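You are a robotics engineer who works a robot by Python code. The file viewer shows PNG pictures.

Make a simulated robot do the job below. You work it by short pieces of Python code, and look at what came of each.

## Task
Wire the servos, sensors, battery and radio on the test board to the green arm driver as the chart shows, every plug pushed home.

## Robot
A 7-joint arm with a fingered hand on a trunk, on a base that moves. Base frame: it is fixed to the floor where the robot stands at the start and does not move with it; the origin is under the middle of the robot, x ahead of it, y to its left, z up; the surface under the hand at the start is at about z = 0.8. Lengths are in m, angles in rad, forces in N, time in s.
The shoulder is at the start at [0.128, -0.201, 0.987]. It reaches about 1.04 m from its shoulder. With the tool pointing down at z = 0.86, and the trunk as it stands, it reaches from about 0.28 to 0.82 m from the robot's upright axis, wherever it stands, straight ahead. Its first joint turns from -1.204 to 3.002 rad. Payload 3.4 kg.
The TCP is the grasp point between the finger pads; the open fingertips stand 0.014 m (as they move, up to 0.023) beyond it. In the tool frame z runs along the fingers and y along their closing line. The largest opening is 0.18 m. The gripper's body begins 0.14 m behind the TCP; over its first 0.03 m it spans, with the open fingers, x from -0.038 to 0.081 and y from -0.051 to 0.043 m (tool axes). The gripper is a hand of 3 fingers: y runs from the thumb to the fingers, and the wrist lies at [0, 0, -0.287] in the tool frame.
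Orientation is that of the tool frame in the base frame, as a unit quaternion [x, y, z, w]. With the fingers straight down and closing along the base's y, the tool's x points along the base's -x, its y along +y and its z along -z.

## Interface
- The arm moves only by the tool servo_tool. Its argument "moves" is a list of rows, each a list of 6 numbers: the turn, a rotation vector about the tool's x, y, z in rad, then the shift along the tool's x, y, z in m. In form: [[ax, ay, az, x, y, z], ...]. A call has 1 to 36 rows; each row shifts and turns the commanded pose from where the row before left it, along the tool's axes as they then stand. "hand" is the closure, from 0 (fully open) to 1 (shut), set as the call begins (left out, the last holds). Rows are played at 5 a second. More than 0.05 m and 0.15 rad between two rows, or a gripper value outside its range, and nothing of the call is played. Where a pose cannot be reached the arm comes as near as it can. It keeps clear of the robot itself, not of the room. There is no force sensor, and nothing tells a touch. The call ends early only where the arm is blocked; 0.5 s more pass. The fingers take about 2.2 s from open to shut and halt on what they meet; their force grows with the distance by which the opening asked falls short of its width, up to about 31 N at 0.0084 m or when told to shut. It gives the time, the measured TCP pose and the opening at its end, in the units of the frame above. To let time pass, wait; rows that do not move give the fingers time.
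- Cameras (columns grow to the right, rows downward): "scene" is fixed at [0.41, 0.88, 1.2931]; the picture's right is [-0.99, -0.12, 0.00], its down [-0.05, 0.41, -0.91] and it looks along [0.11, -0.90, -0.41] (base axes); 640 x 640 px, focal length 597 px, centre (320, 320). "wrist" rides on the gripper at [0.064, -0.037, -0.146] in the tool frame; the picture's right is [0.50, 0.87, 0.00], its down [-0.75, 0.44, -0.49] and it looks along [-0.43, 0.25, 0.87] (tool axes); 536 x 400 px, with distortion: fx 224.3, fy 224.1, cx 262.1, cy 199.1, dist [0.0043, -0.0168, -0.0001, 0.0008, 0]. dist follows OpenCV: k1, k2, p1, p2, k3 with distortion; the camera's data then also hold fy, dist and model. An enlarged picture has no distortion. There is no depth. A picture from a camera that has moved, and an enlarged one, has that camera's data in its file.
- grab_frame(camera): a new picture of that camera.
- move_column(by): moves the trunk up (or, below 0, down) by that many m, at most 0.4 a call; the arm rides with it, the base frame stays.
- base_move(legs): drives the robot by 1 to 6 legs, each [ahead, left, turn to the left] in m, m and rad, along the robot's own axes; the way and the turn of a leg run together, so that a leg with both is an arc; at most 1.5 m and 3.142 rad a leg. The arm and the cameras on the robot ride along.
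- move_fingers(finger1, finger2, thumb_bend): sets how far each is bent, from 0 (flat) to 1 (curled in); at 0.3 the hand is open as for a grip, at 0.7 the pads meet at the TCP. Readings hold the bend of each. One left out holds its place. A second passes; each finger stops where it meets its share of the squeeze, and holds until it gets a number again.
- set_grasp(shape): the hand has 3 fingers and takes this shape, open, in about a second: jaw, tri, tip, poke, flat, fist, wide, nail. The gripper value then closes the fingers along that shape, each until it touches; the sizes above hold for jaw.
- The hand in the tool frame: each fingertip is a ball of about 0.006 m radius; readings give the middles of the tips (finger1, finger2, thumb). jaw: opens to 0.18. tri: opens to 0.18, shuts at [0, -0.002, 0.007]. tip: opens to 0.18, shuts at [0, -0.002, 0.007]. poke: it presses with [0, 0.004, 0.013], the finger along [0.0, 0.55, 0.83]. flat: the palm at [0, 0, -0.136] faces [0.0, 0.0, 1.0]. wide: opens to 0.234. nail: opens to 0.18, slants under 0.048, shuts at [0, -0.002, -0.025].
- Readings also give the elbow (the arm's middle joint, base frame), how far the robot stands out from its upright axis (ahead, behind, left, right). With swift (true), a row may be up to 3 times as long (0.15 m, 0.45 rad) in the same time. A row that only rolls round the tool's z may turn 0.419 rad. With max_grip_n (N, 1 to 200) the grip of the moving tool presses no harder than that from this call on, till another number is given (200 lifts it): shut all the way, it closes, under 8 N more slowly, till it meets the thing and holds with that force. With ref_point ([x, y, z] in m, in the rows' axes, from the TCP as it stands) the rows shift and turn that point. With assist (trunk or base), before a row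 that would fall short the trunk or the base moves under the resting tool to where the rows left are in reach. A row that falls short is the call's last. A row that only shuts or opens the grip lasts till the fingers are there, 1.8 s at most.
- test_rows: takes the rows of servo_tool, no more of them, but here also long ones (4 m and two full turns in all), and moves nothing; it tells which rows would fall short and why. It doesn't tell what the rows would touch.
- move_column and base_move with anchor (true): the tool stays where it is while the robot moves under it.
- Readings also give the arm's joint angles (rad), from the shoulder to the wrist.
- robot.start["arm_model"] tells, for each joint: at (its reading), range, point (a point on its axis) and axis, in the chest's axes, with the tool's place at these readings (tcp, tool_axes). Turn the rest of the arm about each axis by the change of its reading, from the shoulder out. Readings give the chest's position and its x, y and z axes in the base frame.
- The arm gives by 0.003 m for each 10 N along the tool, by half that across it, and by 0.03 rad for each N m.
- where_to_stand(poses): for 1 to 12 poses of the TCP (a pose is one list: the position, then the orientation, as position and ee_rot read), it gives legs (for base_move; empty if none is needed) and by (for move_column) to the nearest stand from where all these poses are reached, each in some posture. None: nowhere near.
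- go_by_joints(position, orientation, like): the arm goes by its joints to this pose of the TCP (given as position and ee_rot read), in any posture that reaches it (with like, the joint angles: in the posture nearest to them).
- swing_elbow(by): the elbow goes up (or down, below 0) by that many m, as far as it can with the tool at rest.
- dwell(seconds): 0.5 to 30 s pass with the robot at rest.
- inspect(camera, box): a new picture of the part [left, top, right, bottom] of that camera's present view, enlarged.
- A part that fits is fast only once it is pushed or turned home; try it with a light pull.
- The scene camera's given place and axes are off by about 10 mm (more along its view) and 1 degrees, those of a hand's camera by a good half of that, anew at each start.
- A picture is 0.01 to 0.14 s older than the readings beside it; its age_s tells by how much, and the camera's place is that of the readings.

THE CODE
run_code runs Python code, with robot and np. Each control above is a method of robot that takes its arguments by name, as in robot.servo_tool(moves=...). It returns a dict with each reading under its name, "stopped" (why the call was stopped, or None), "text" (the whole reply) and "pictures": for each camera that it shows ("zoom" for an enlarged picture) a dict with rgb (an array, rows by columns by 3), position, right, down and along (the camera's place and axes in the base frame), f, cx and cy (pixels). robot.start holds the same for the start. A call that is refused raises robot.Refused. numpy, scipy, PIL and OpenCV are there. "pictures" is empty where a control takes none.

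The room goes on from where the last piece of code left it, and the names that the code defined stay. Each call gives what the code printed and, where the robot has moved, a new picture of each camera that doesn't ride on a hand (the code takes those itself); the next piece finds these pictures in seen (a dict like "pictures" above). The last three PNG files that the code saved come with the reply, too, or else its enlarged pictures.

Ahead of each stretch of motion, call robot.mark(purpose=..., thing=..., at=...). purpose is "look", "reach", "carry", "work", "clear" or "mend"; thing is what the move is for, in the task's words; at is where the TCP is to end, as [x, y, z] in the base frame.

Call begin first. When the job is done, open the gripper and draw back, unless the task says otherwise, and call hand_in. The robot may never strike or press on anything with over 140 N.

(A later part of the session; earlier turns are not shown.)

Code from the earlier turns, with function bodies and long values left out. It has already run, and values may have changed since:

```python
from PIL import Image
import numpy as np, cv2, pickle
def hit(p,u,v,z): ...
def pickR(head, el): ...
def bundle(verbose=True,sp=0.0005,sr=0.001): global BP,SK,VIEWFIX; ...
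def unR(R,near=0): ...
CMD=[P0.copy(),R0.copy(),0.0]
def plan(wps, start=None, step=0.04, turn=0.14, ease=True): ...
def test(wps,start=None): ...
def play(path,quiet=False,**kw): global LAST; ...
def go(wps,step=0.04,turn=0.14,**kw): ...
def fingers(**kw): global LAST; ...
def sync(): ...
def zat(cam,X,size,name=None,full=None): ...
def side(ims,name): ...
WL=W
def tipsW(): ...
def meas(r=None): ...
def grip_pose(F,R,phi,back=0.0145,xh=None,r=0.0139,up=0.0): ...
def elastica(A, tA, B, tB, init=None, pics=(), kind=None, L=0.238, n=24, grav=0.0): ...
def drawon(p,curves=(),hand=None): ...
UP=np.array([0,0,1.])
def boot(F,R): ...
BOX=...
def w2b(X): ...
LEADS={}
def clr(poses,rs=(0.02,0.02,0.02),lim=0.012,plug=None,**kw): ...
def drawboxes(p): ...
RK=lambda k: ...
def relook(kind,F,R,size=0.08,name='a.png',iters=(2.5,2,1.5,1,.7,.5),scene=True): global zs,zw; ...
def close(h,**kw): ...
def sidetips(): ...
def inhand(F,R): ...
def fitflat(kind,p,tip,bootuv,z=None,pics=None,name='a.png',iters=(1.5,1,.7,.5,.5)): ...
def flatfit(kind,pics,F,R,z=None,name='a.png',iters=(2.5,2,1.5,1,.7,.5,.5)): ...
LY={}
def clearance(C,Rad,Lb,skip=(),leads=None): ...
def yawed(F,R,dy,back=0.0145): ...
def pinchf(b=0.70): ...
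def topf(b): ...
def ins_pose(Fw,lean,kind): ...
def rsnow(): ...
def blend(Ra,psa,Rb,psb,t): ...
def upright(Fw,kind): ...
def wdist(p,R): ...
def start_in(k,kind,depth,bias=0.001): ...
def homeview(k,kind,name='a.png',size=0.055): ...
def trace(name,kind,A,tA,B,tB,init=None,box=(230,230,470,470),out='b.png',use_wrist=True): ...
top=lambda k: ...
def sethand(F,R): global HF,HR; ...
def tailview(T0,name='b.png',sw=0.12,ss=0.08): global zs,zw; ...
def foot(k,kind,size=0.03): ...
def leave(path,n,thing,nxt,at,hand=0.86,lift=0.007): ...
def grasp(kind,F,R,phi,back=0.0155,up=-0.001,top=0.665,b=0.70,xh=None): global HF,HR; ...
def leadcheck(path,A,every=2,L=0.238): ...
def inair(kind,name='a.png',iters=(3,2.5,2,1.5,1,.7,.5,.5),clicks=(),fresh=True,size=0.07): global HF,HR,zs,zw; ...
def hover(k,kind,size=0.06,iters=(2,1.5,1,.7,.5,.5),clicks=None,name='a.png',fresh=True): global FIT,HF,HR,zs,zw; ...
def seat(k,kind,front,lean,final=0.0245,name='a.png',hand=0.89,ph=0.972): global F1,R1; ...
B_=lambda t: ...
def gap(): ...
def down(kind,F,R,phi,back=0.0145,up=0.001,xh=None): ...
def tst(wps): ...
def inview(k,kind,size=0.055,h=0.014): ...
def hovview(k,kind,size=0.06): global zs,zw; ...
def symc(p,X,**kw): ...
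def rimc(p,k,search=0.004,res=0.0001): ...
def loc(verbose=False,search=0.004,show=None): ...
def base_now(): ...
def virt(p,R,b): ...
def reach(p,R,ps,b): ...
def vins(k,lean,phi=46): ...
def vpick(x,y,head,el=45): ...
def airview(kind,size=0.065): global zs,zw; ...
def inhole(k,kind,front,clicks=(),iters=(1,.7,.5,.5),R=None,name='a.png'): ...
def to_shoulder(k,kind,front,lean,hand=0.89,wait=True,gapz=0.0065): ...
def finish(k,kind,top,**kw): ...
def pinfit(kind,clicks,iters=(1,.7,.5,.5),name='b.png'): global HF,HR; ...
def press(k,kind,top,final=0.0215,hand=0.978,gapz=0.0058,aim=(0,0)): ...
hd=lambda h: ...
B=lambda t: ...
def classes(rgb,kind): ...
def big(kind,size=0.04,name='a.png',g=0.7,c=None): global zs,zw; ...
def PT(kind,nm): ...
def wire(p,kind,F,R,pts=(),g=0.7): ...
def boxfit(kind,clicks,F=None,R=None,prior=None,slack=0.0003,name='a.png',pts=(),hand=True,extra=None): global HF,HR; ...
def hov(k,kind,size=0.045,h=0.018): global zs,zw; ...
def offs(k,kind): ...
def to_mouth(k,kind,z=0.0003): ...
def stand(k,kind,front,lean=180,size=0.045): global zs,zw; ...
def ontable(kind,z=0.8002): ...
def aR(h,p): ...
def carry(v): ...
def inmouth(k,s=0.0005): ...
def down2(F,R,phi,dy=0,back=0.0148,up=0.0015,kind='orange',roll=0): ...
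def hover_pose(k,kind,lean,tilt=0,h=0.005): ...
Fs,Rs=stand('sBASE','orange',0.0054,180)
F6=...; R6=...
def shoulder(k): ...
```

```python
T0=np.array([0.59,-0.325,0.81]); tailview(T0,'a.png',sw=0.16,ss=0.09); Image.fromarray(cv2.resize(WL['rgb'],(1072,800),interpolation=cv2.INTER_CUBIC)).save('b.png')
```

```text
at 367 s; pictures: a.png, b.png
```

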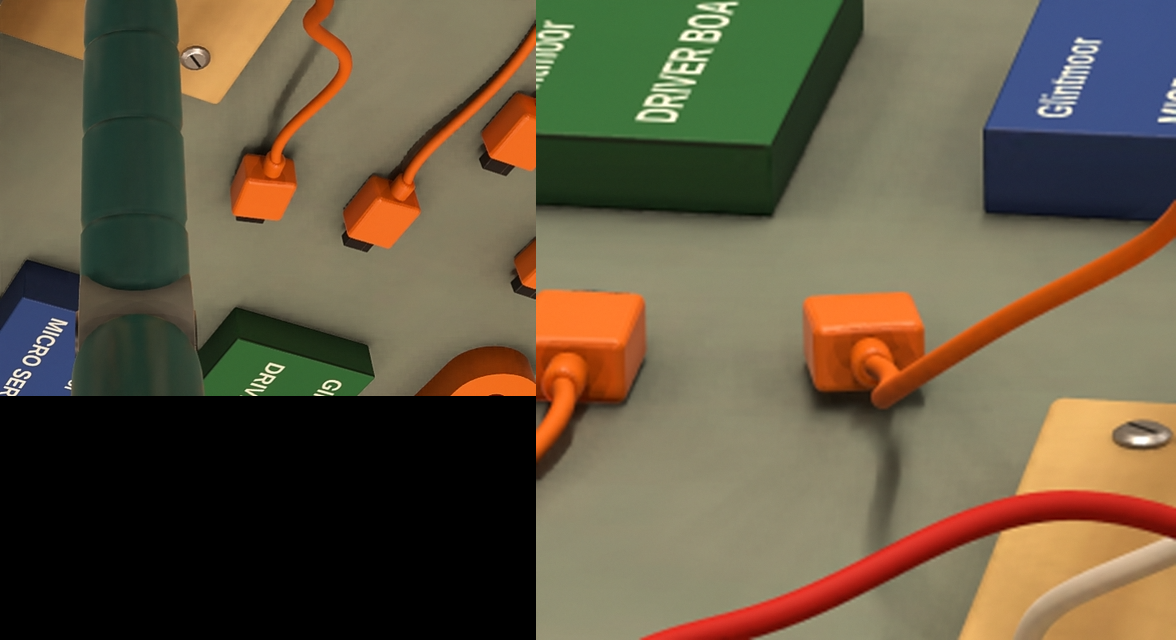

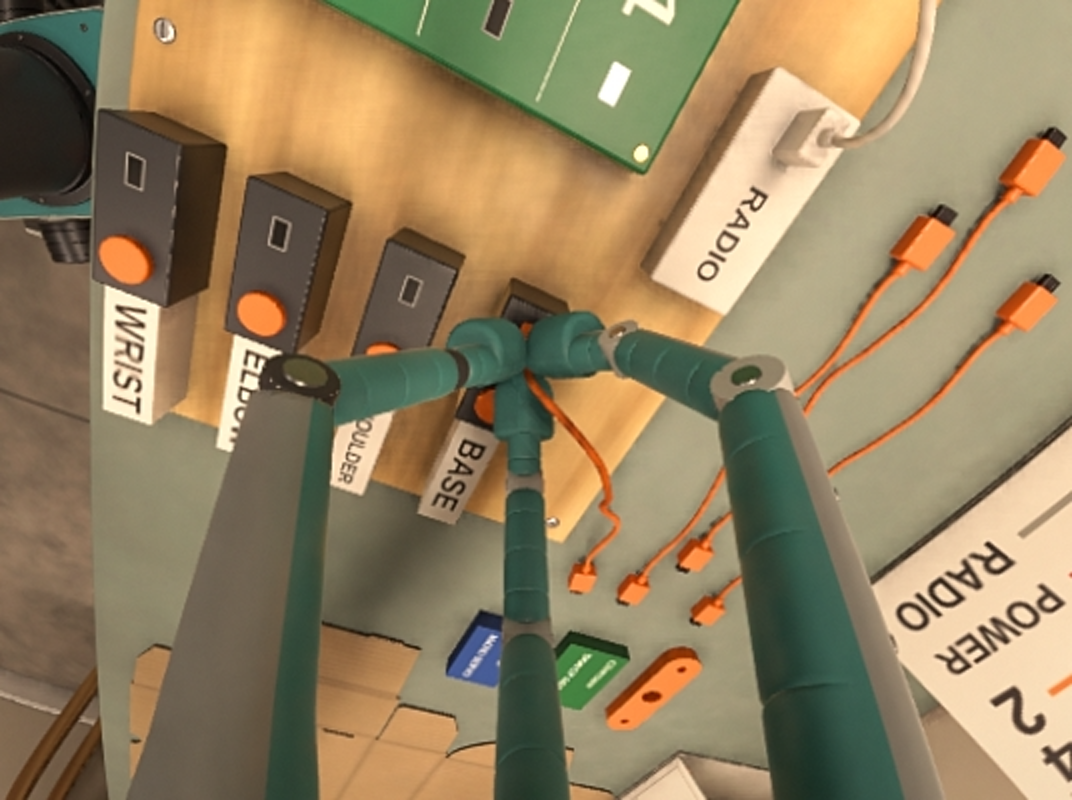

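```python
F2,R2=boxfit('orange',[('w','rb1',(242,154)),('w','rb2',(291,158)),('w','rt1',(235,180)),('w','rt2',(297,183)),('w','ft1',(232,215)),('w','ft2',(284,220)),('s','rt2',(276,333)),('s','rt1',(388,330)),('s','ft2',(269,296)),('s','ft1',(372,292)),('s','rb2',(281,390)),('s','rb1',(384,388)),('s','B',(336,360))],F=np.array([0.59,-0.333,0.805]),R=aR(-72,8),prior=ontable('orange'),hand=False,slack=0.0008)
F2,R2=relook('orange',F2,R2,size=0.07,name='b.png',iters=(1.5,1,.7,.5))
```

```text
res mm [0.3 0.5 3.4 0.8 0.  1.3 0.5 0.3 0.8 0.4 0.1 0.7 1.5] off [ 0.3 -0.2  0.6] F [ 0.5922 -0.3361  0.8045] head -74.6 pitch 5.6 x [0.964 0.265 0.012]
F [ 0.5929 -0.3364  0.8036] moved [ 0.7 -0.3 -0.9] head -74.7 pitch down 7.2 x [0.965  0.2613 0.0204] off [-0.3 -0.3  0.8] [95, 57]
at 367 s; pictures: a.png, b.png
```

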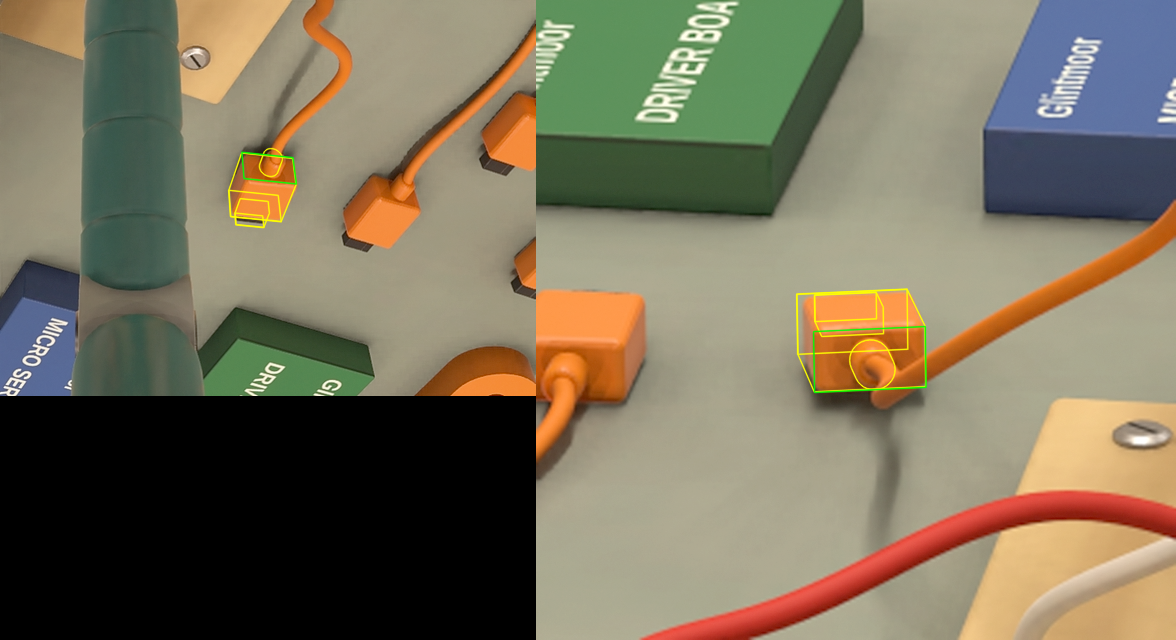

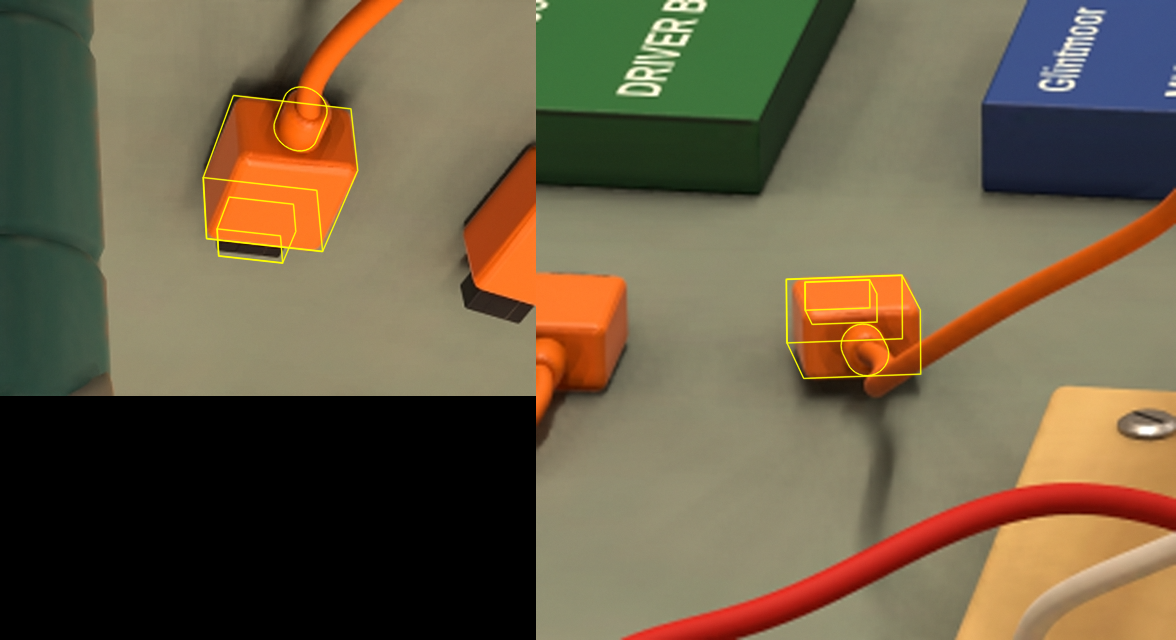

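```python
F2=np.array([0.5926,-0.3362,0.8047]); R2=aR(-75.5,7)
z=zat('scene',np.array([0.628,-0.325,0.805]),0.06); zw_=zat('wrist',np.array([0.628,-0.325,0.805]),0.08,full=WL)
Fq,Rq=flatfit('orange',[zw_,z],np.array([0.629,-0.333,0.8048]),hd(-91),name='a.png'); LY['o2f']=('orange',Fq,Rq)
for dy in (0,-6):
  for phi in (40,44):
    Fy,Ry=yawed(F2,R2,dy,back=0.015); p_,R_=grip_pose(Fy,Ry,phi,back=0.015,up=0.0005,r=0.0162); print(dy,phi,p_,clr([(p_,R_)],rs=(0.0205,)*3,lim=0.012))
pG,RG=grip_pose(F2,R2,42,back=0.015,up=0.0005,r=0.0162); psG=np.degrees(unR(RG,0.2)[1])
c=meas()[0]; Rv=CMD[1].copy(); ps0=CMD[2]
Rm,pm=blend(Rv,ps0,RG,np.radians(psG),0.5); Rn,pn=blend(Rv,ps0,RG,np.radians(psG),0.93)
wps=[(c+[0,0,0.03],Rv,np.degrees(ps0)),(c+[0.003,-0.003,0.075],Rv,np.degrees(ps0)),(np.array([0.545,-0.25,0.97]),Rm,pm),(np.array([0.59,-0.322,0.905]),Rn,pn),(pG+[0,0,0.024],RG,psG)]
st=(c+[0,0,0.005],Rv,ps0); path=plan(wps,start=st,step=0.033,turn=0.147)
LEADS['o1']=elastica(top('sBASE'),UP,boot(F2,R2)[0],-R2[:,2])
print(psG,len(path),test(wps+[(pG,RG,psG)]),clr(path[3:],rs=(0.0205,)*3,skip=('sBASE',))); print(LEADS['o1'][::3].round(3))
```

```text
F [ 0.6302 -0.3325  0.8048] head -87.9 off [ 0.1 -0.  -0. ] [89, 80]
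0 40 [ 0.5892 -0.323   0.8177] {'table': (-0.6, 'f0.0', 0), 'board': (1.8, 'f0.1', 0), 'o2f': (8.7, 'f1.0', 0)}
0 44 [ 0.5894 -0.3237  0.8176] {'table': (-0.5, 'f0.0', 0), 'board': (4.0, 'f0.1', 0), 'o2f': (8.7, 'f1.0', 0)}
-6 40 [ 0.5891 -0.323   0.8177] {'table': (-0.6, 'f0.0', 0), 'board': (-0.6, 'f0.1', 0), 'o2f': (6.9, 'f1.0', 0)}
-6 44 [ 0.5892 -0.3237  0.8176] {'table': (-0.5, 'f0.0', 0), 'board': (1.7, 'f0.1', 0), 'o2f': (6.9, 'f1.0', 0)}
14.500000000000007 34 (13, 'every row is in reach') {}
[[ 0.474 -0.163  0.868]
 [ 0.485 -0.173  0.893]
 [ 0.505 -0.192  0.902]
 [ 0.526 -0.212  0.895]
 [ 0.543 -0.23   0.879]
 [ 0.557 -0.247  0.859]
 [ 0.568 -0.265  0.838]
 [ 0.578 -0.286  0.819]
 [ 0.586 -0.312  0.808]]
at 367 s; pictures: scene, a.png
```

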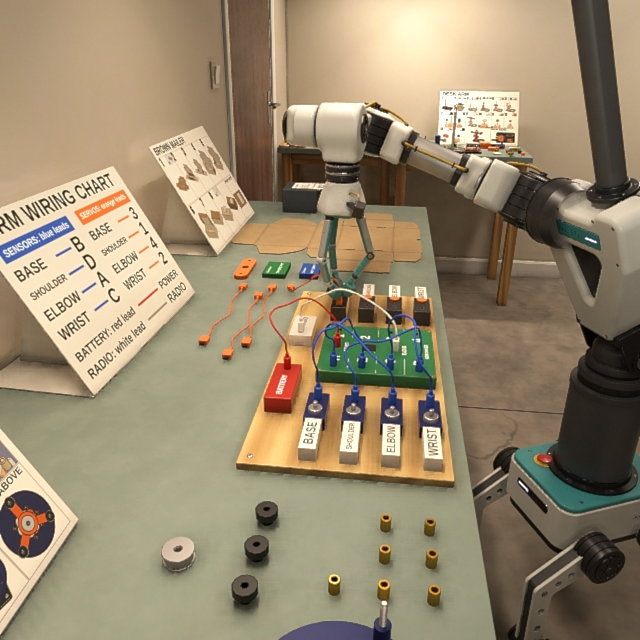

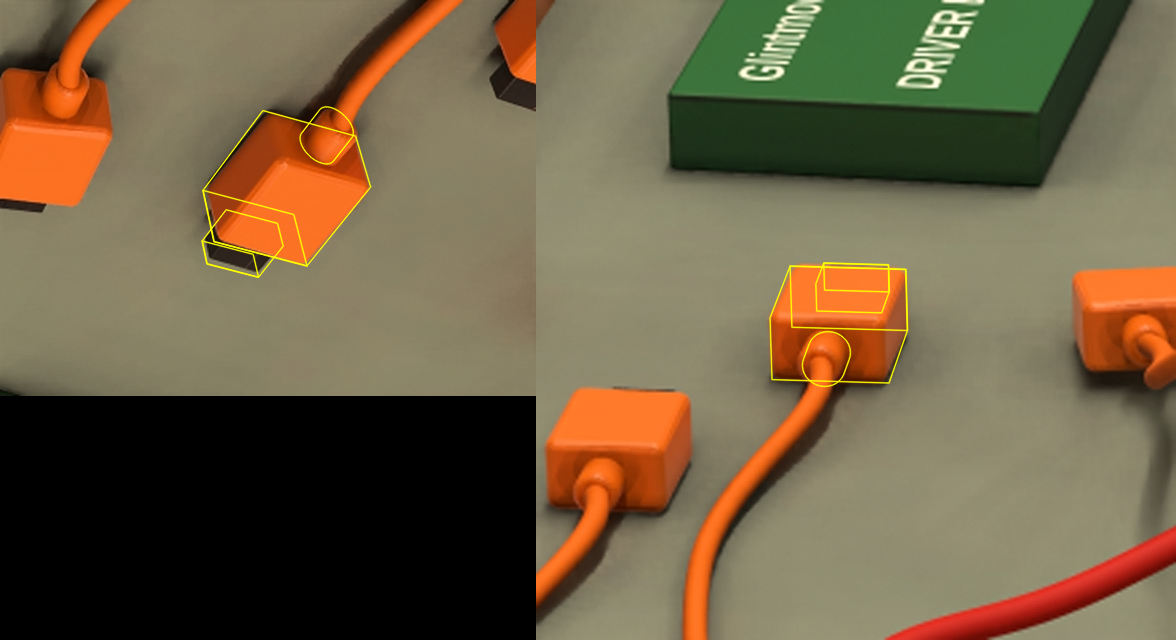

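```python
tgt=SK['3']
leave(path,3,'orange plug in the BASE servo','free plug of the BASE servo lead',pG,hand=0.85,lift=0.015)
F1,R1=relook('orange',F2,R2,size=0.07); Image.fromarray(foot('sBASE','orange')).save('b.png')
```

```text
t 374.8 stop None p [ 0.5891 -0.3242  0.8411] err mm [-0.1 -0.9 -0.5] (read [ 0.4 -1.4 -0. ] ) mrad [-4.2 -1.9 -3.5] q [ 2.61  0.42 -2.36  1.48 -1.37  1.79  2.44]
   bend [0.64, 0.64, 0.64] tips [[17.0, 9.9, 7.8], [-16.7, 9.8, 8.0], [0.1, -19.4, 7.3]]
no landmarks
  n 0 true err mm [-0.1 -0.9 -0.5] front above [ 215.  -270.4   -7.9]
F [ 0.5919 -0.3341  0.8049] moved [-0.7  2.1  0.2] head -77.4 pitch down 1.9 x [ 0.9759  0.2179 -0.014 ] off [-0.5 -0.2  0.2] [81, 55]
at 375 s; pictures: scene, a.png, b.png
```

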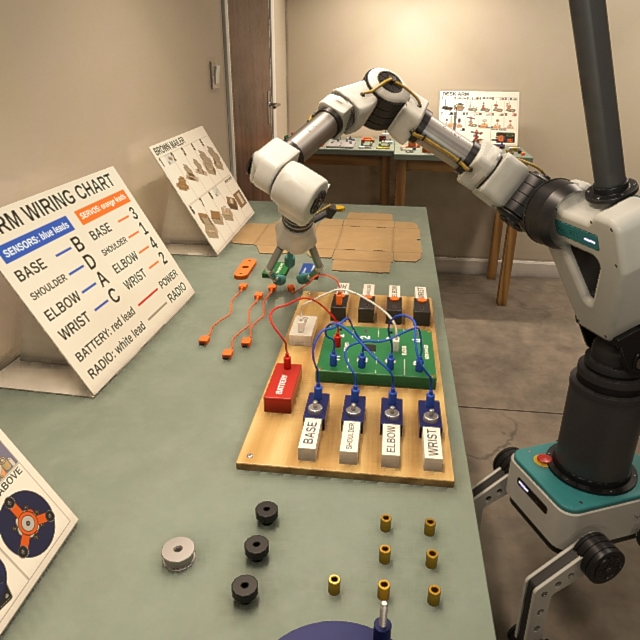

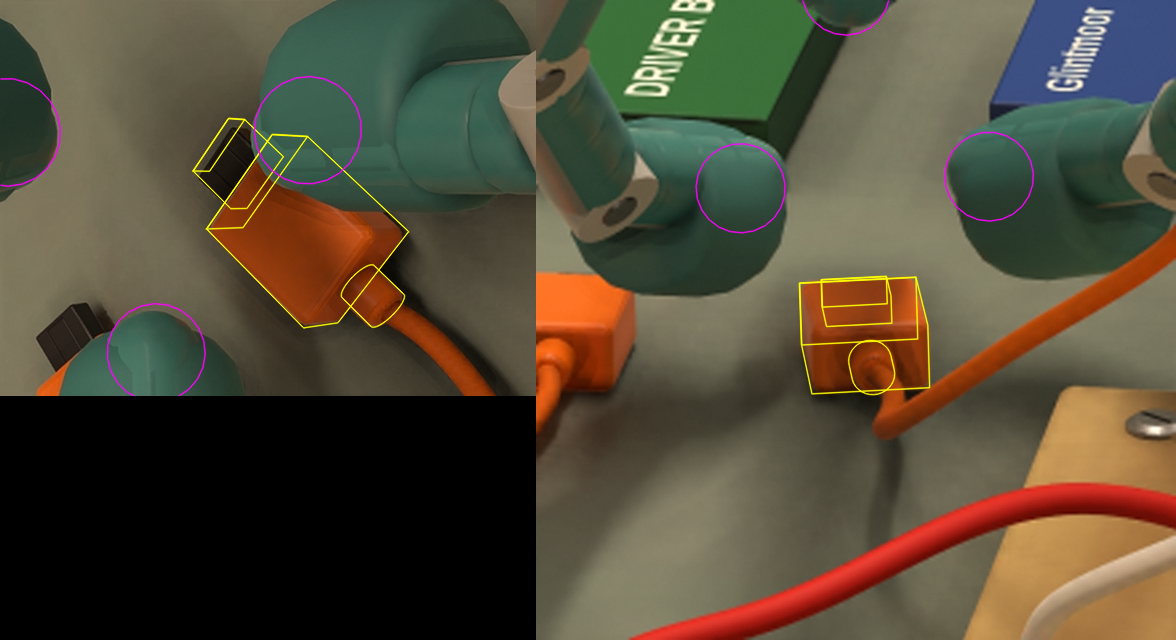

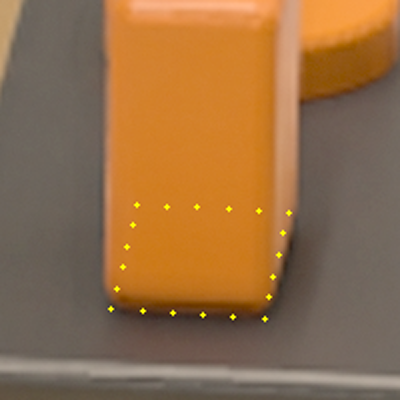

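```python
zs2=zat('scene',np.array([0.54,-0.25,0.85]),0.22)
X=elastica(top('sBASE'),UP,boot(F1,R1)[0],-R1[:,2],pics=[WL,zs2],kind='orange'); LEADS['o1']=X
side([drawon(WL,[X]),drawon(zs2,[X])],'b.png'); print(X[::2].round(3))
F1[2]=0.8048; R1=aR(-77.4,1.5)
for dy in (0,3,6):
  for phi in (42,44):
    Fy,Ry=yawed(F1,R1,dy,back=0.0155); p_,R_=grip_pose(Fy,Ry,phi,back=0.0155,up=0.001,r=0.0162); print(dy,phi,p_,clr([(p_,R_)],rs=(0.0197,)*3,lim=0.012))
```

```text
[[ 0.474 -0.163  0.868]
 [ 0.48  -0.165  0.886]
 [ 0.495 -0.171  0.896]
 [ 0.512 -0.182  0.894]
 [ 0.523 -0.194  0.884]
 [ 0.531 -0.207  0.87 ]
 [ 0.54  -0.219  0.858]
 [ 0.552 -0.231  0.847]
 [ 0.563 -0.243  0.836]
 [ 0.572 -0.256  0.824]
 [ 0.578 -0.272  0.814]
 [ 0.583 -0.29   0.807]
 [ 0.586 -0.309  0.806]]
0 42 [ 0.5886 -0.3194  0.8169] {'table': (-1.3, 'f0.0', 0), 'board': (-3.0, 'f0.1', 0), 'lead o1': (11.3, 'f1.0', 0), 'o2f': (9.7, 'f1.0', 0)}
0 44 [ 0.5887 -0.3198  0.8169] {'table': (-1.2, 'f0.0', 0), 'board': (-1.9, 'f0.1', 0), 'lead o1': (11.3, 'f1.0', 0), 'o2f': (9.7, 'f1.0', 0)}
3 42 [ 0.5886 -0.3194  0.8169] {'table': (-1.3, 'f0.0', 0), 'board': (-1.7, 'f0.1', 0), 'lead o1': (10.8, 'f1.0', 0), 'o2f': (10.6, 'f1.0', 0)}
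3 44 [ 0.5887 -0.3198  0.8169] {'table': (-1.2, 'f0.0', 0), 'board': (-0.7, 'f0.1', 0), 'lead o1': (10.8, 'f1.0', 0), 'o2f': (10.6, 'f1.0', 0)}
6 42 [ 0.5887 -0.3194  0.8169] {'table': (-1.3, 'f0.0', 0), 'board': (0.1, 'f0.1', 0), 'lead o1': (8.3, 'body', 0), 'o2f': (11.4, 'f1.0', 0)}
6 44 [ 0.5888 -0.3198  0.8169] {'table': (-1.2, 'f0.0', 0), 'board': (1.0, 'f0.1', 0), 'lead o1': (10.3, 'f1.0', 0), 'o2f': (11.4, 'f1.0', 0)}
at 375 s; pictures: b.png
```

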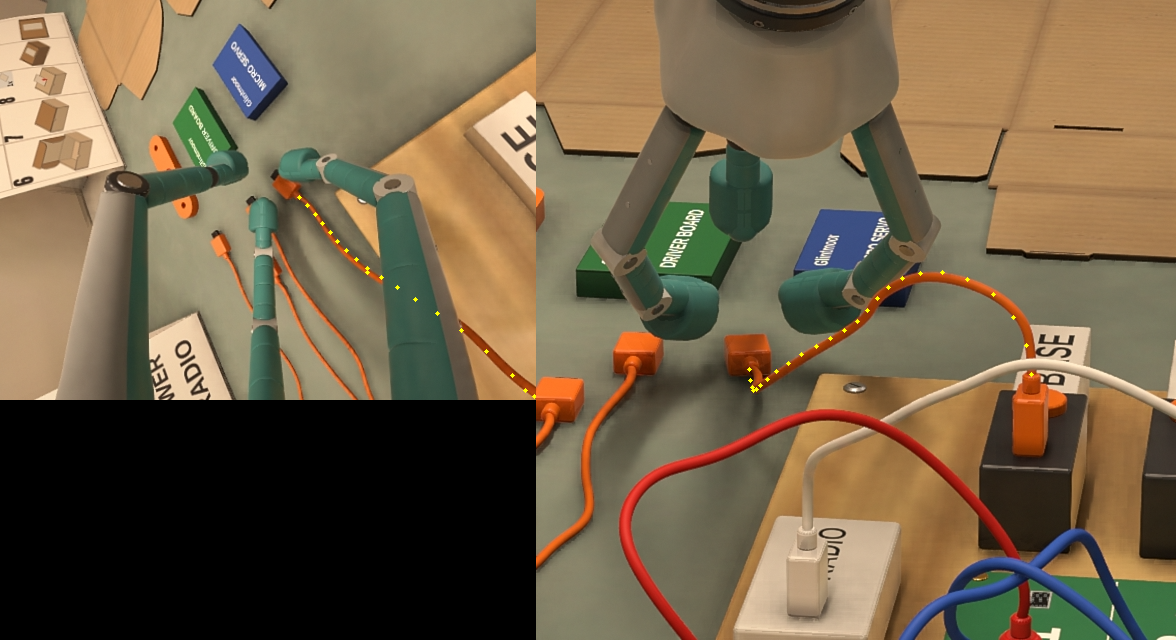

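```python
cn=hit(zs2,283,374.5,0.812); print(cn,w2b(cn[None]), hit(WL,336,192,0.812))
BOX[1]=('board',(-0.102,0.165),(float(w2b(cn[None])[0,1])-0.001,0.29),0.812)
for dy in (0,3,6):
  for phi in (42,44):
    Fy,Ry=yawed(F1,R1,dy,back=0.0155); p_,R_=grip_pose(Fy,Ry,phi,back=0.0155,up=0.001,r=0.0162); print(dy,phi,p_,clr([(p_,R_)],rs=(0.0197,)*3,lim=0.008))
```

```text
[ 0.5584 -0.2923  0.812 ] [[ 0.1658 -0.2875  0.812 ]] [ 0.5574 -0.2938  0.812 ]
0 42 [ 0.5886 -0.3194  0.8169] {'table': (-1.3, 'f0.0', 0), 'board': (-2.2, 'f0.1', 0)}
0 44 [ 0.5887 -0.3198  0.8169] {'table': (-1.2, 'f0.0', 0), 'board': (-1.1, 'f0.1', 0)}
3 42 [ 0.5886 -0.3194  0.8169] {'table': (-1.3, 'f0.0', 0), 'board': (-0.6, 'f0.1', 0)}
3 44 [ 0.5887 -0.3198  0.8169] {'table': (-1.2, 'f0.0', 0), 'board': (0.4, 'f0.1', 0)}
6 42 [ 0.5887 -0.3194  0.8169] {'table': (-1.3, 'f0.0', 0), 'board': (1.4, 'f0.1', 0)}
6 44 [ 0.5888 -0.3198  0.8169] {'table': (-1.2, 'f0.0', 0), 'board': (2.2, 'f0.1', 0)}
at 375 s; pictures: none, as the robot has not moved
```

```python
F2,R2=down2(F1,R1,43,dy=5,back=0.0157,up=0.0012)
```

```text
t 376.4 stop None p [ 0.5886 -0.3183  0.8181] err mm [-0.1  1.2  1.1] (read [-0.9  0.6  1.7] ) mrad [-4.9  0.   2. ] q [ 2.56  0.36 -2.38  1.5  -1.41  1.77  2.46]
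   bend [0.64, 0.64, 0.64] tips [[17.7, 8.9, 6.8], [-17.7, 8.7, 7.3], [0.1, -19.4, 7.3]]
no landmarks
  n 0 true err mm [-0.1  1.2  1.1] front above [ 215.4 -265.3  -30. ]
F [ 0.593  -0.3338  0.8037] moved [ 1.1  0.2 -1.1] head -76.8 pitch down 2.4 x [ 0.9734  0.2285 -0.019 ] off [-1.4 -0.7  1.2] [141, 60]
to go mm [ 1.2 -0.9 -2.2] tips z [0.8071 0.8068 0.827 ] tips in plug frame [[-18.6, 2.3, -16.2], [16.8, 2.7, -18.5], [0.2, 23.4, 1.6]]
at 376 s; pictures: scene, a.png
```

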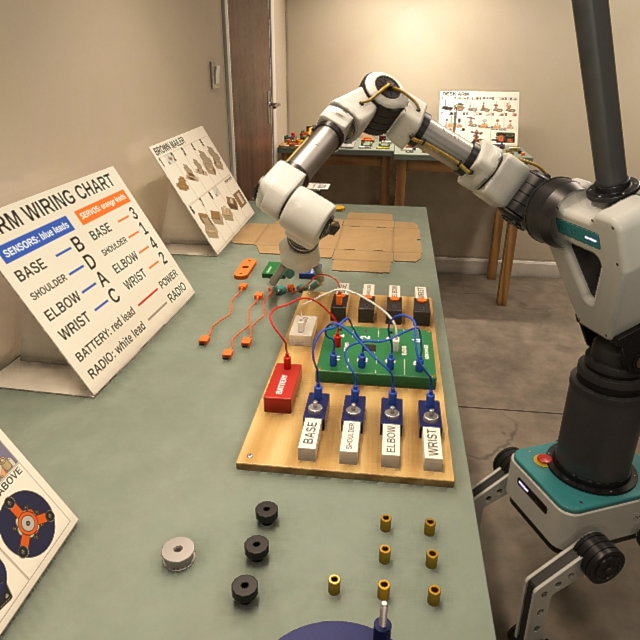

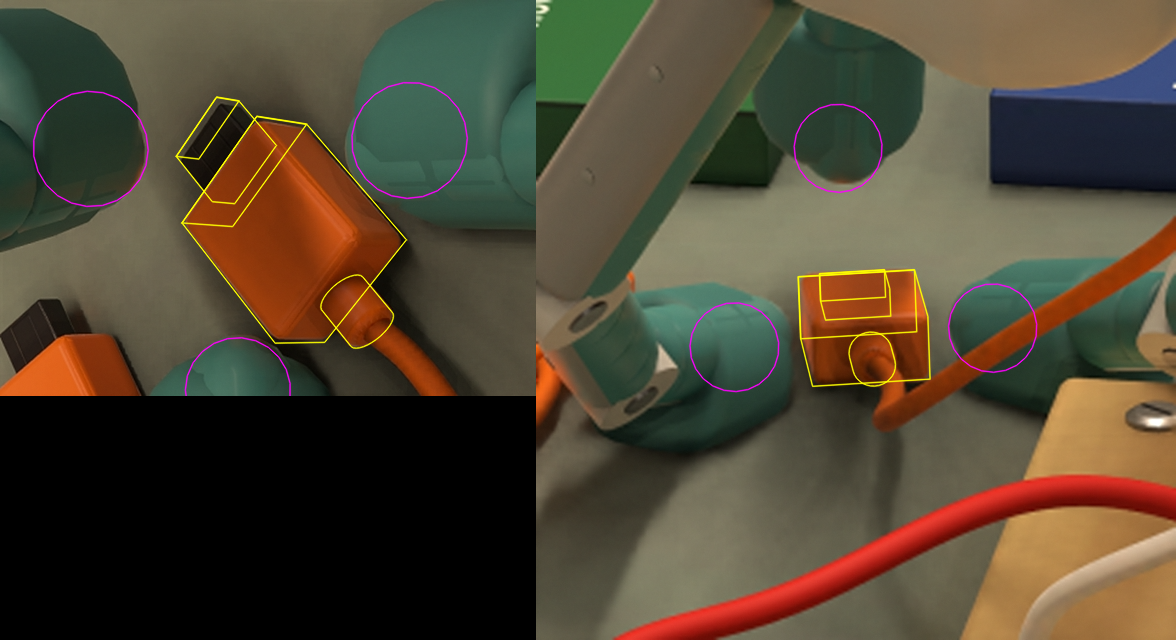

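```python
fingers(finger1=.688,finger2=.688,thumb_bend=.67); loc(); print(gap())
HF,HR=inhand(F1+0.002*R1[:,2],R1); big('orange',name='b.png'); print(np.round(tipsW(),4))
```

```text
t 377.4 stop None p [ 0.5897 -0.3195  0.8191] err mm [ 1.  -0.1  2. ] (read [0.8 0.3 1.5] ) mrad [-4.8 -2.1  1.3] q [ 2.56  0.36 -2.39  1.5  -1.41  1.76  2.46]
   bend [0.67, 0.66, 0.67] tips [[13.1, 5.0, 8.1], [-12.3, 5.0, 9.1], [0.5, -12.6, 7.2]]
no landmarks
  n 0 true err mm [ 1.  -0.1  2. ] front above [ 216.5 -266.6  -29. ]
0.025419677417308034
phi 42.7 skew 5.1 pinch side/up/back [-1.3  4.3 14.1] x axis [-1.   -0.06  0.06]
[[ 0.5779 -0.3257  0.8099]
 [ 0.6023 -0.3186  0.8092]
 [ 0.5935 -0.3329  0.8231]]
at 377 s; pictures: scene, b.png
```

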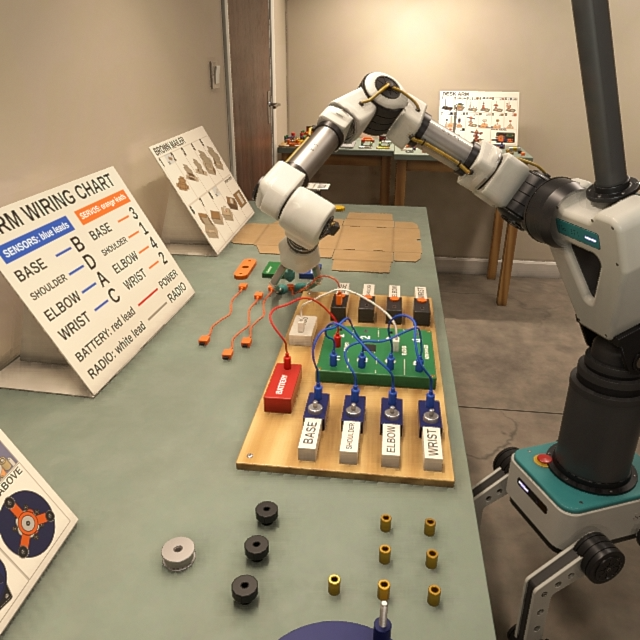

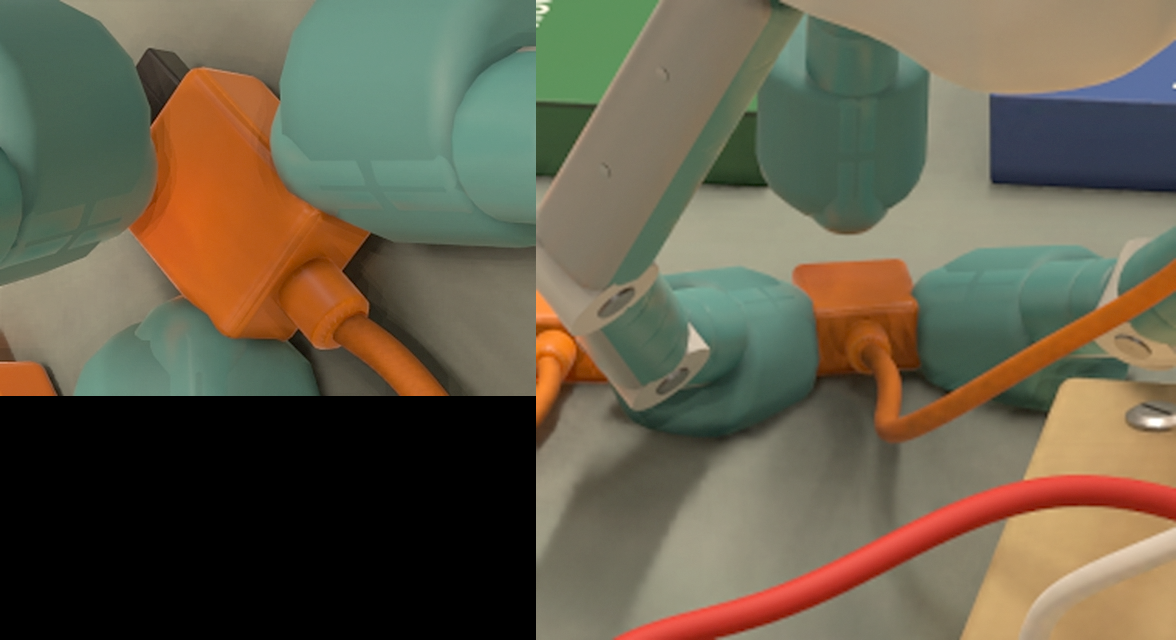

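```python
F6,R6=boxfit('orange',[('w','ft1',(191,69)),('w','fb1',(252,76)),('w','ft2',(128,226)),('w','rt1',(315,211)),('w','rt2',(227,337)),('w','rb2',(291,339)),('w','B',(345,324)),('w',[-0.0038,0,0.0075],(160,50)),('s','ft2',(258,267)),('s','ft1',(368,260)),('s','rt1',(381,303)),('s','rb1',(383,368)),('s','B',(338,349))],F=F1+0.002*R1[:,2],R=R1)
pI,RI=hover_pose('3','orange',180,2); psI=np.degrees(unR(RI,np.radians(270))[1]); print(pI,psI,clr([(pI-[0,0,0.008],RI)],rs=rsnow()))
sync(); c=CMD[0].copy(); Rc=CMD[1].copy(); pc=np.degrees(CMD[2]); LEADS.pop('o1')
def carry(v,last=(0.004,-0.002,0.05)):
    w=[(c+[0.002,0.006,0.03],Rc,pc)]
    for p,h,e in v: w.append((np.array(p),pickR(h,e),h+90))
    Rl,pl=blend(w[-1][1],np.radians(w[-1][2]),RI,np.radians(psI),0.8)
    return w+[(pI+last,Rl,pl),(pI+[0,0,0.02],RI,psI)]
for v in ([((0.595,-0.255,0.925),-45,62),((0.585,-0.165,0.975),15,70),((0.51,-0.10,0.995),85,76),((0.425,-0.075,0.975),145,98)],):
    wps=carry(v); path=plan(wps,step=0.028,turn=0.135); print(len(path),test(wps)); print(clr(path[1:],rs=rsnow(),plug='orange')); print(leadcheck(path,top('sBASE'),every=3))
```

```text
res mm [0.5 0.4 2.8 0.7 0.6 0.3 0.1 0.2 0.6 0.4 0.2 1.1 0.6] off [-1.8 -0.  -0.2] F [ 0.5953 -0.3384  0.8053] head -75.0 pitch 3.1 x [ 0.964  0.261 -0.043]
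phi 41.1 skew 2.7 pinch side/up/back [-0.2  3.4 17. ] x axis [-1.    0.    0.06]
roll -5.4
[ 0.3641 -0.0639  0.868 ] 267.37006593463775 {'driver': (6.1, 'f2.0', 0)}
39 (13, 'every row is in reach')
{}
['0.173/r56/18f1.0', '0.153/r50/18f1.0', '0.142/r47/18f1.0', '0.140/r47/19f1.0', '0.141/r47/19f1.0', '0.139/r46/19f1.0', '0.136/r45/19f1.0', '0.135/r43/19f1.0', '0.134/r43/19f1.0', '0.134/r44/19f1.0', '0.138/r48/19f1.0', '0.142/r55/19f1.0', '0.140/r60/18f1.0']
at 377 s; pictures: scene, a.png
```

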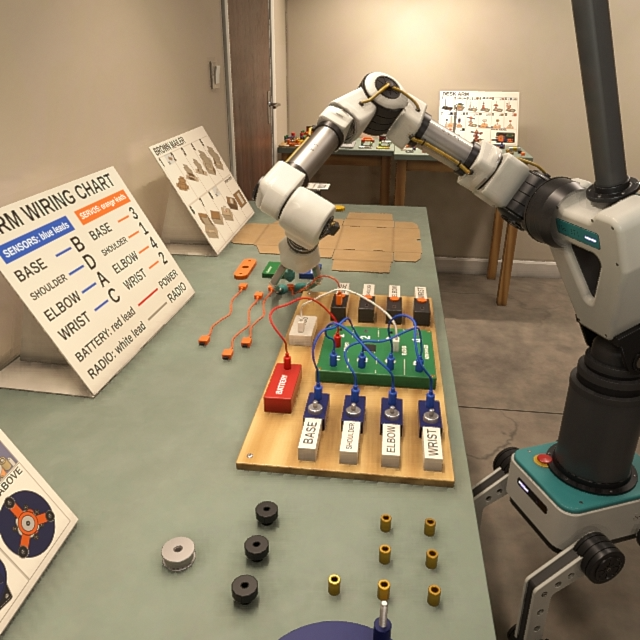

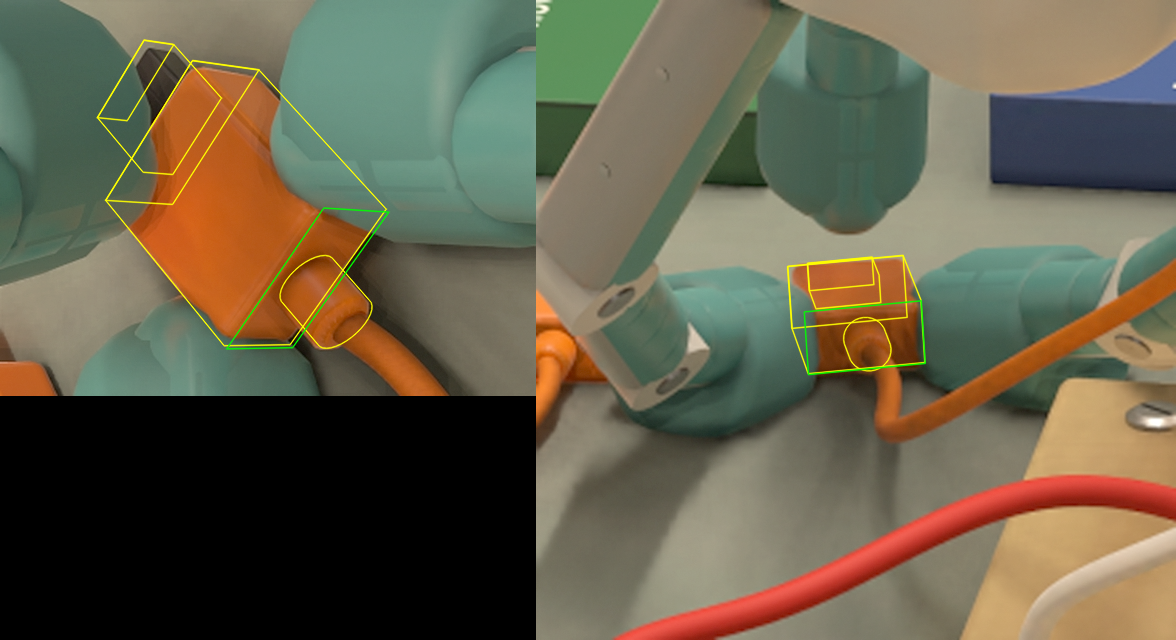

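```python
robot.mark(purpose='carry',thing='BASE servo lead to socket 3',at=pI.tolist())
play(path[:4],quiet=True); print(gap())
if gap()>0.0215:
    play(path[4:]); airview('orange'); big('orange',name='b.png')
```

```text
0.025419677417308034
t 386.5 stop None p [ 0.3641 -0.0635  0.889 ] err mm [-0.   0.4  1. ] (read [-0.9 -0.   1.9] ) mrad [ 2.8  4.3 -1.6] q [ 2.61  0.1  -1.71  1.91 -1.5   1.74 -1.  ]
   bend [0.67, 0.66, 0.67] tips [[13.1, 5.0, 8.1], [-12.3, 5.0, 9.1], [0.5, -12.6, 7.2]]
  n 5 true err mm [-0.2  1.1  0.9] front above [-0.1  1.1 33.8]
gap 25.4
at 386 s; pictures: scene, a.png, b.png
```

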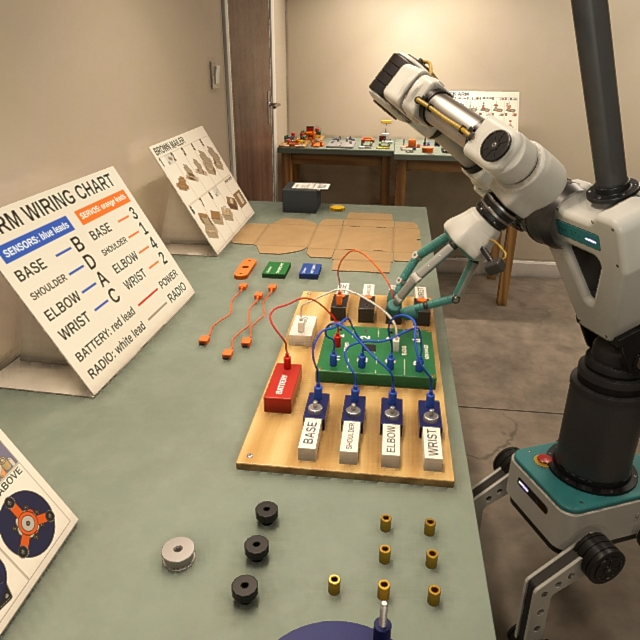

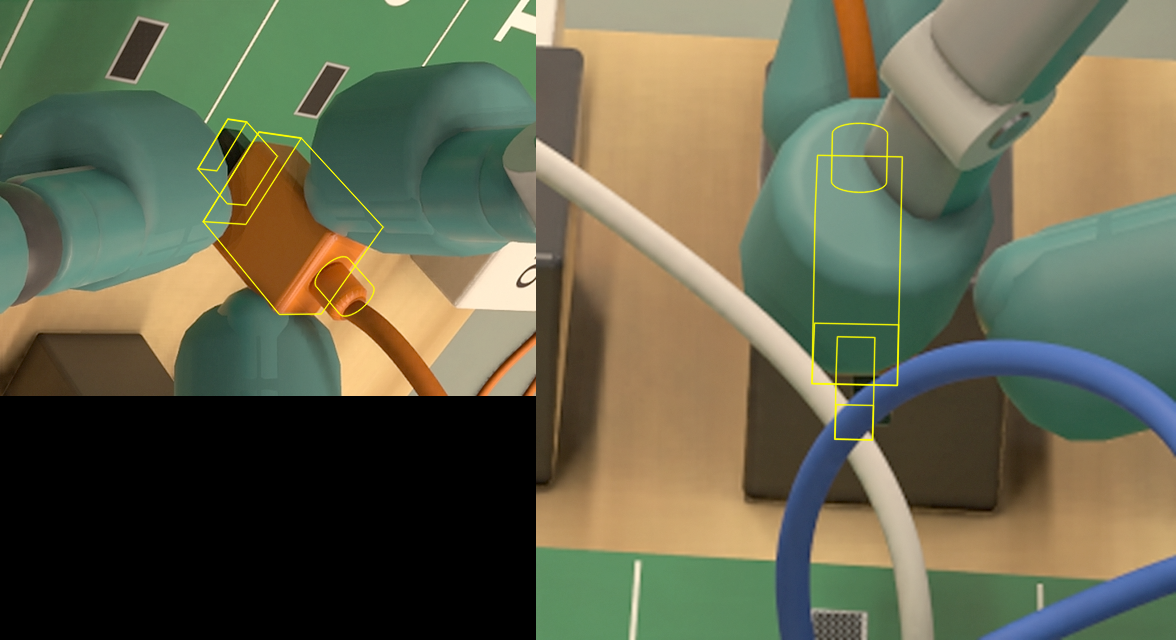

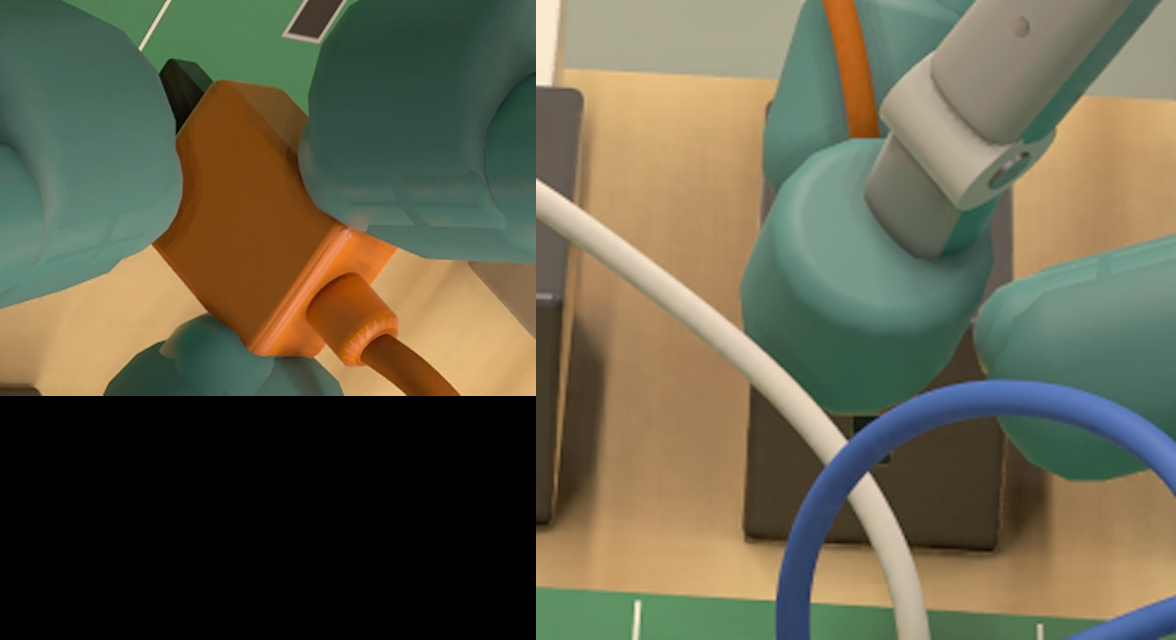

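```python
N1=[-0.0038,0,0.0073]
F6,R6=boxfit('orange',[('w','ft1',(218,81)),('w','fb1',(282,89)),('w','rt1',(345,226)),('w','rt2',(254,355)),('w','rb2',(316,356)),('w','B',(373,345)),('w',N1,(183,60)),('s',N1,(336,464)),('s',[0,0,-0.030],(328,137))],name='c.png')
offs('3','orange'); sync(); pI,RI=hover_pose('3','orange',180,1); print(clr([(pI-[0,0,0.008],RI)],rs=rsnow()))
```

```text
res mm [0.3 0.5 0.4 0.7 0.3 0.2 0.3 0.7 0.6] off [-0.2 -0.  -0. ] F [ 0.3748 -0.0638  0.8683] head 162.7 pitch 86.1 x [-0.007 -1.    -0.02 ]
phi 42.5 skew 3.5 pinch side/up/back [ 0.6  2.8 16.9] x axis [-1.    0.    0.09]
roll -7.3
tip [-1.7  0.8 25.9] top leans [ 3.7 -1.1] yaw 1.0
{'driver': (5.4, 'f2.0', 0)}
at 386 s; pictures: c.png
```

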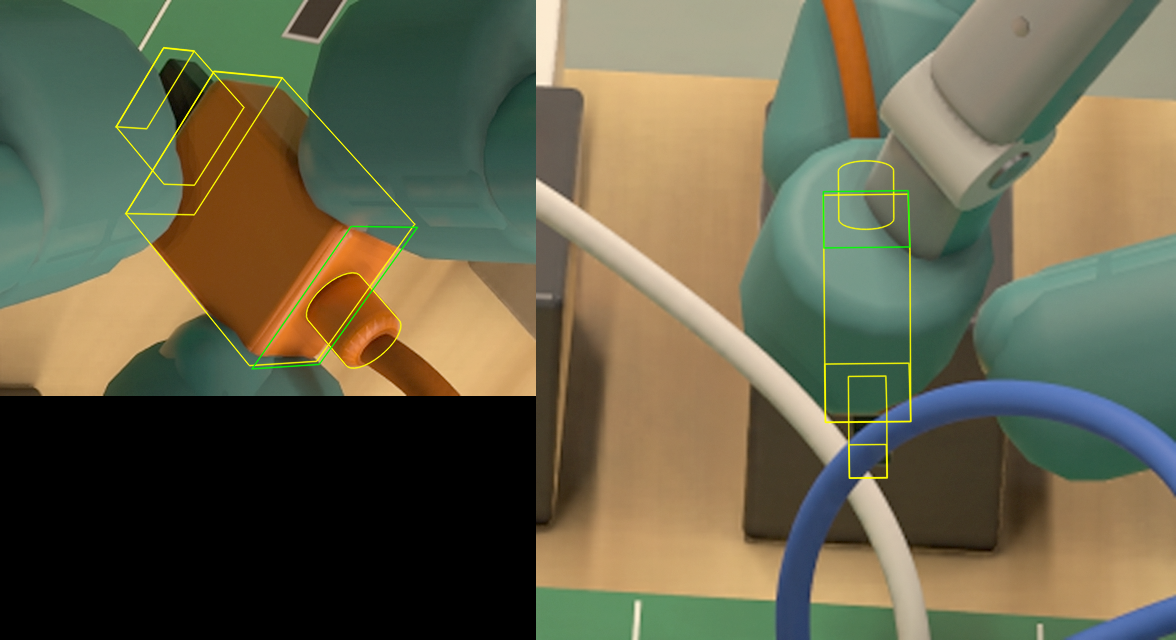

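```python
go([(pI,RI)],step=0.008); loc(); hov('3','orange')
```

```text
t 387.7 stop None p [ 0.3661 -0.0629  0.8689] err mm [ 1.7 -0.   1.4] (read [0.7 0.2 1.1] ) mrad [-3.2 -2.   0.9] q [ 2.59  0.04 -1.75  1.92 -1.54  1.74 -0.93]
   bend [0.67, 0.66, 0.67] tips [[13.1, 5.0, 8.1], [-12.3, 5.0, 9.1], [0.5, -12.6, 7.2]]
  n 2 true err mm [ 0.3  0.2 -0.2] front above [ 0.4  0.1 12.8]
tip [0.3 0.1 4.8] top leans [1.  0.1] yaw 0.1
at 388 s; pictures: scene, a.png, b.png
```

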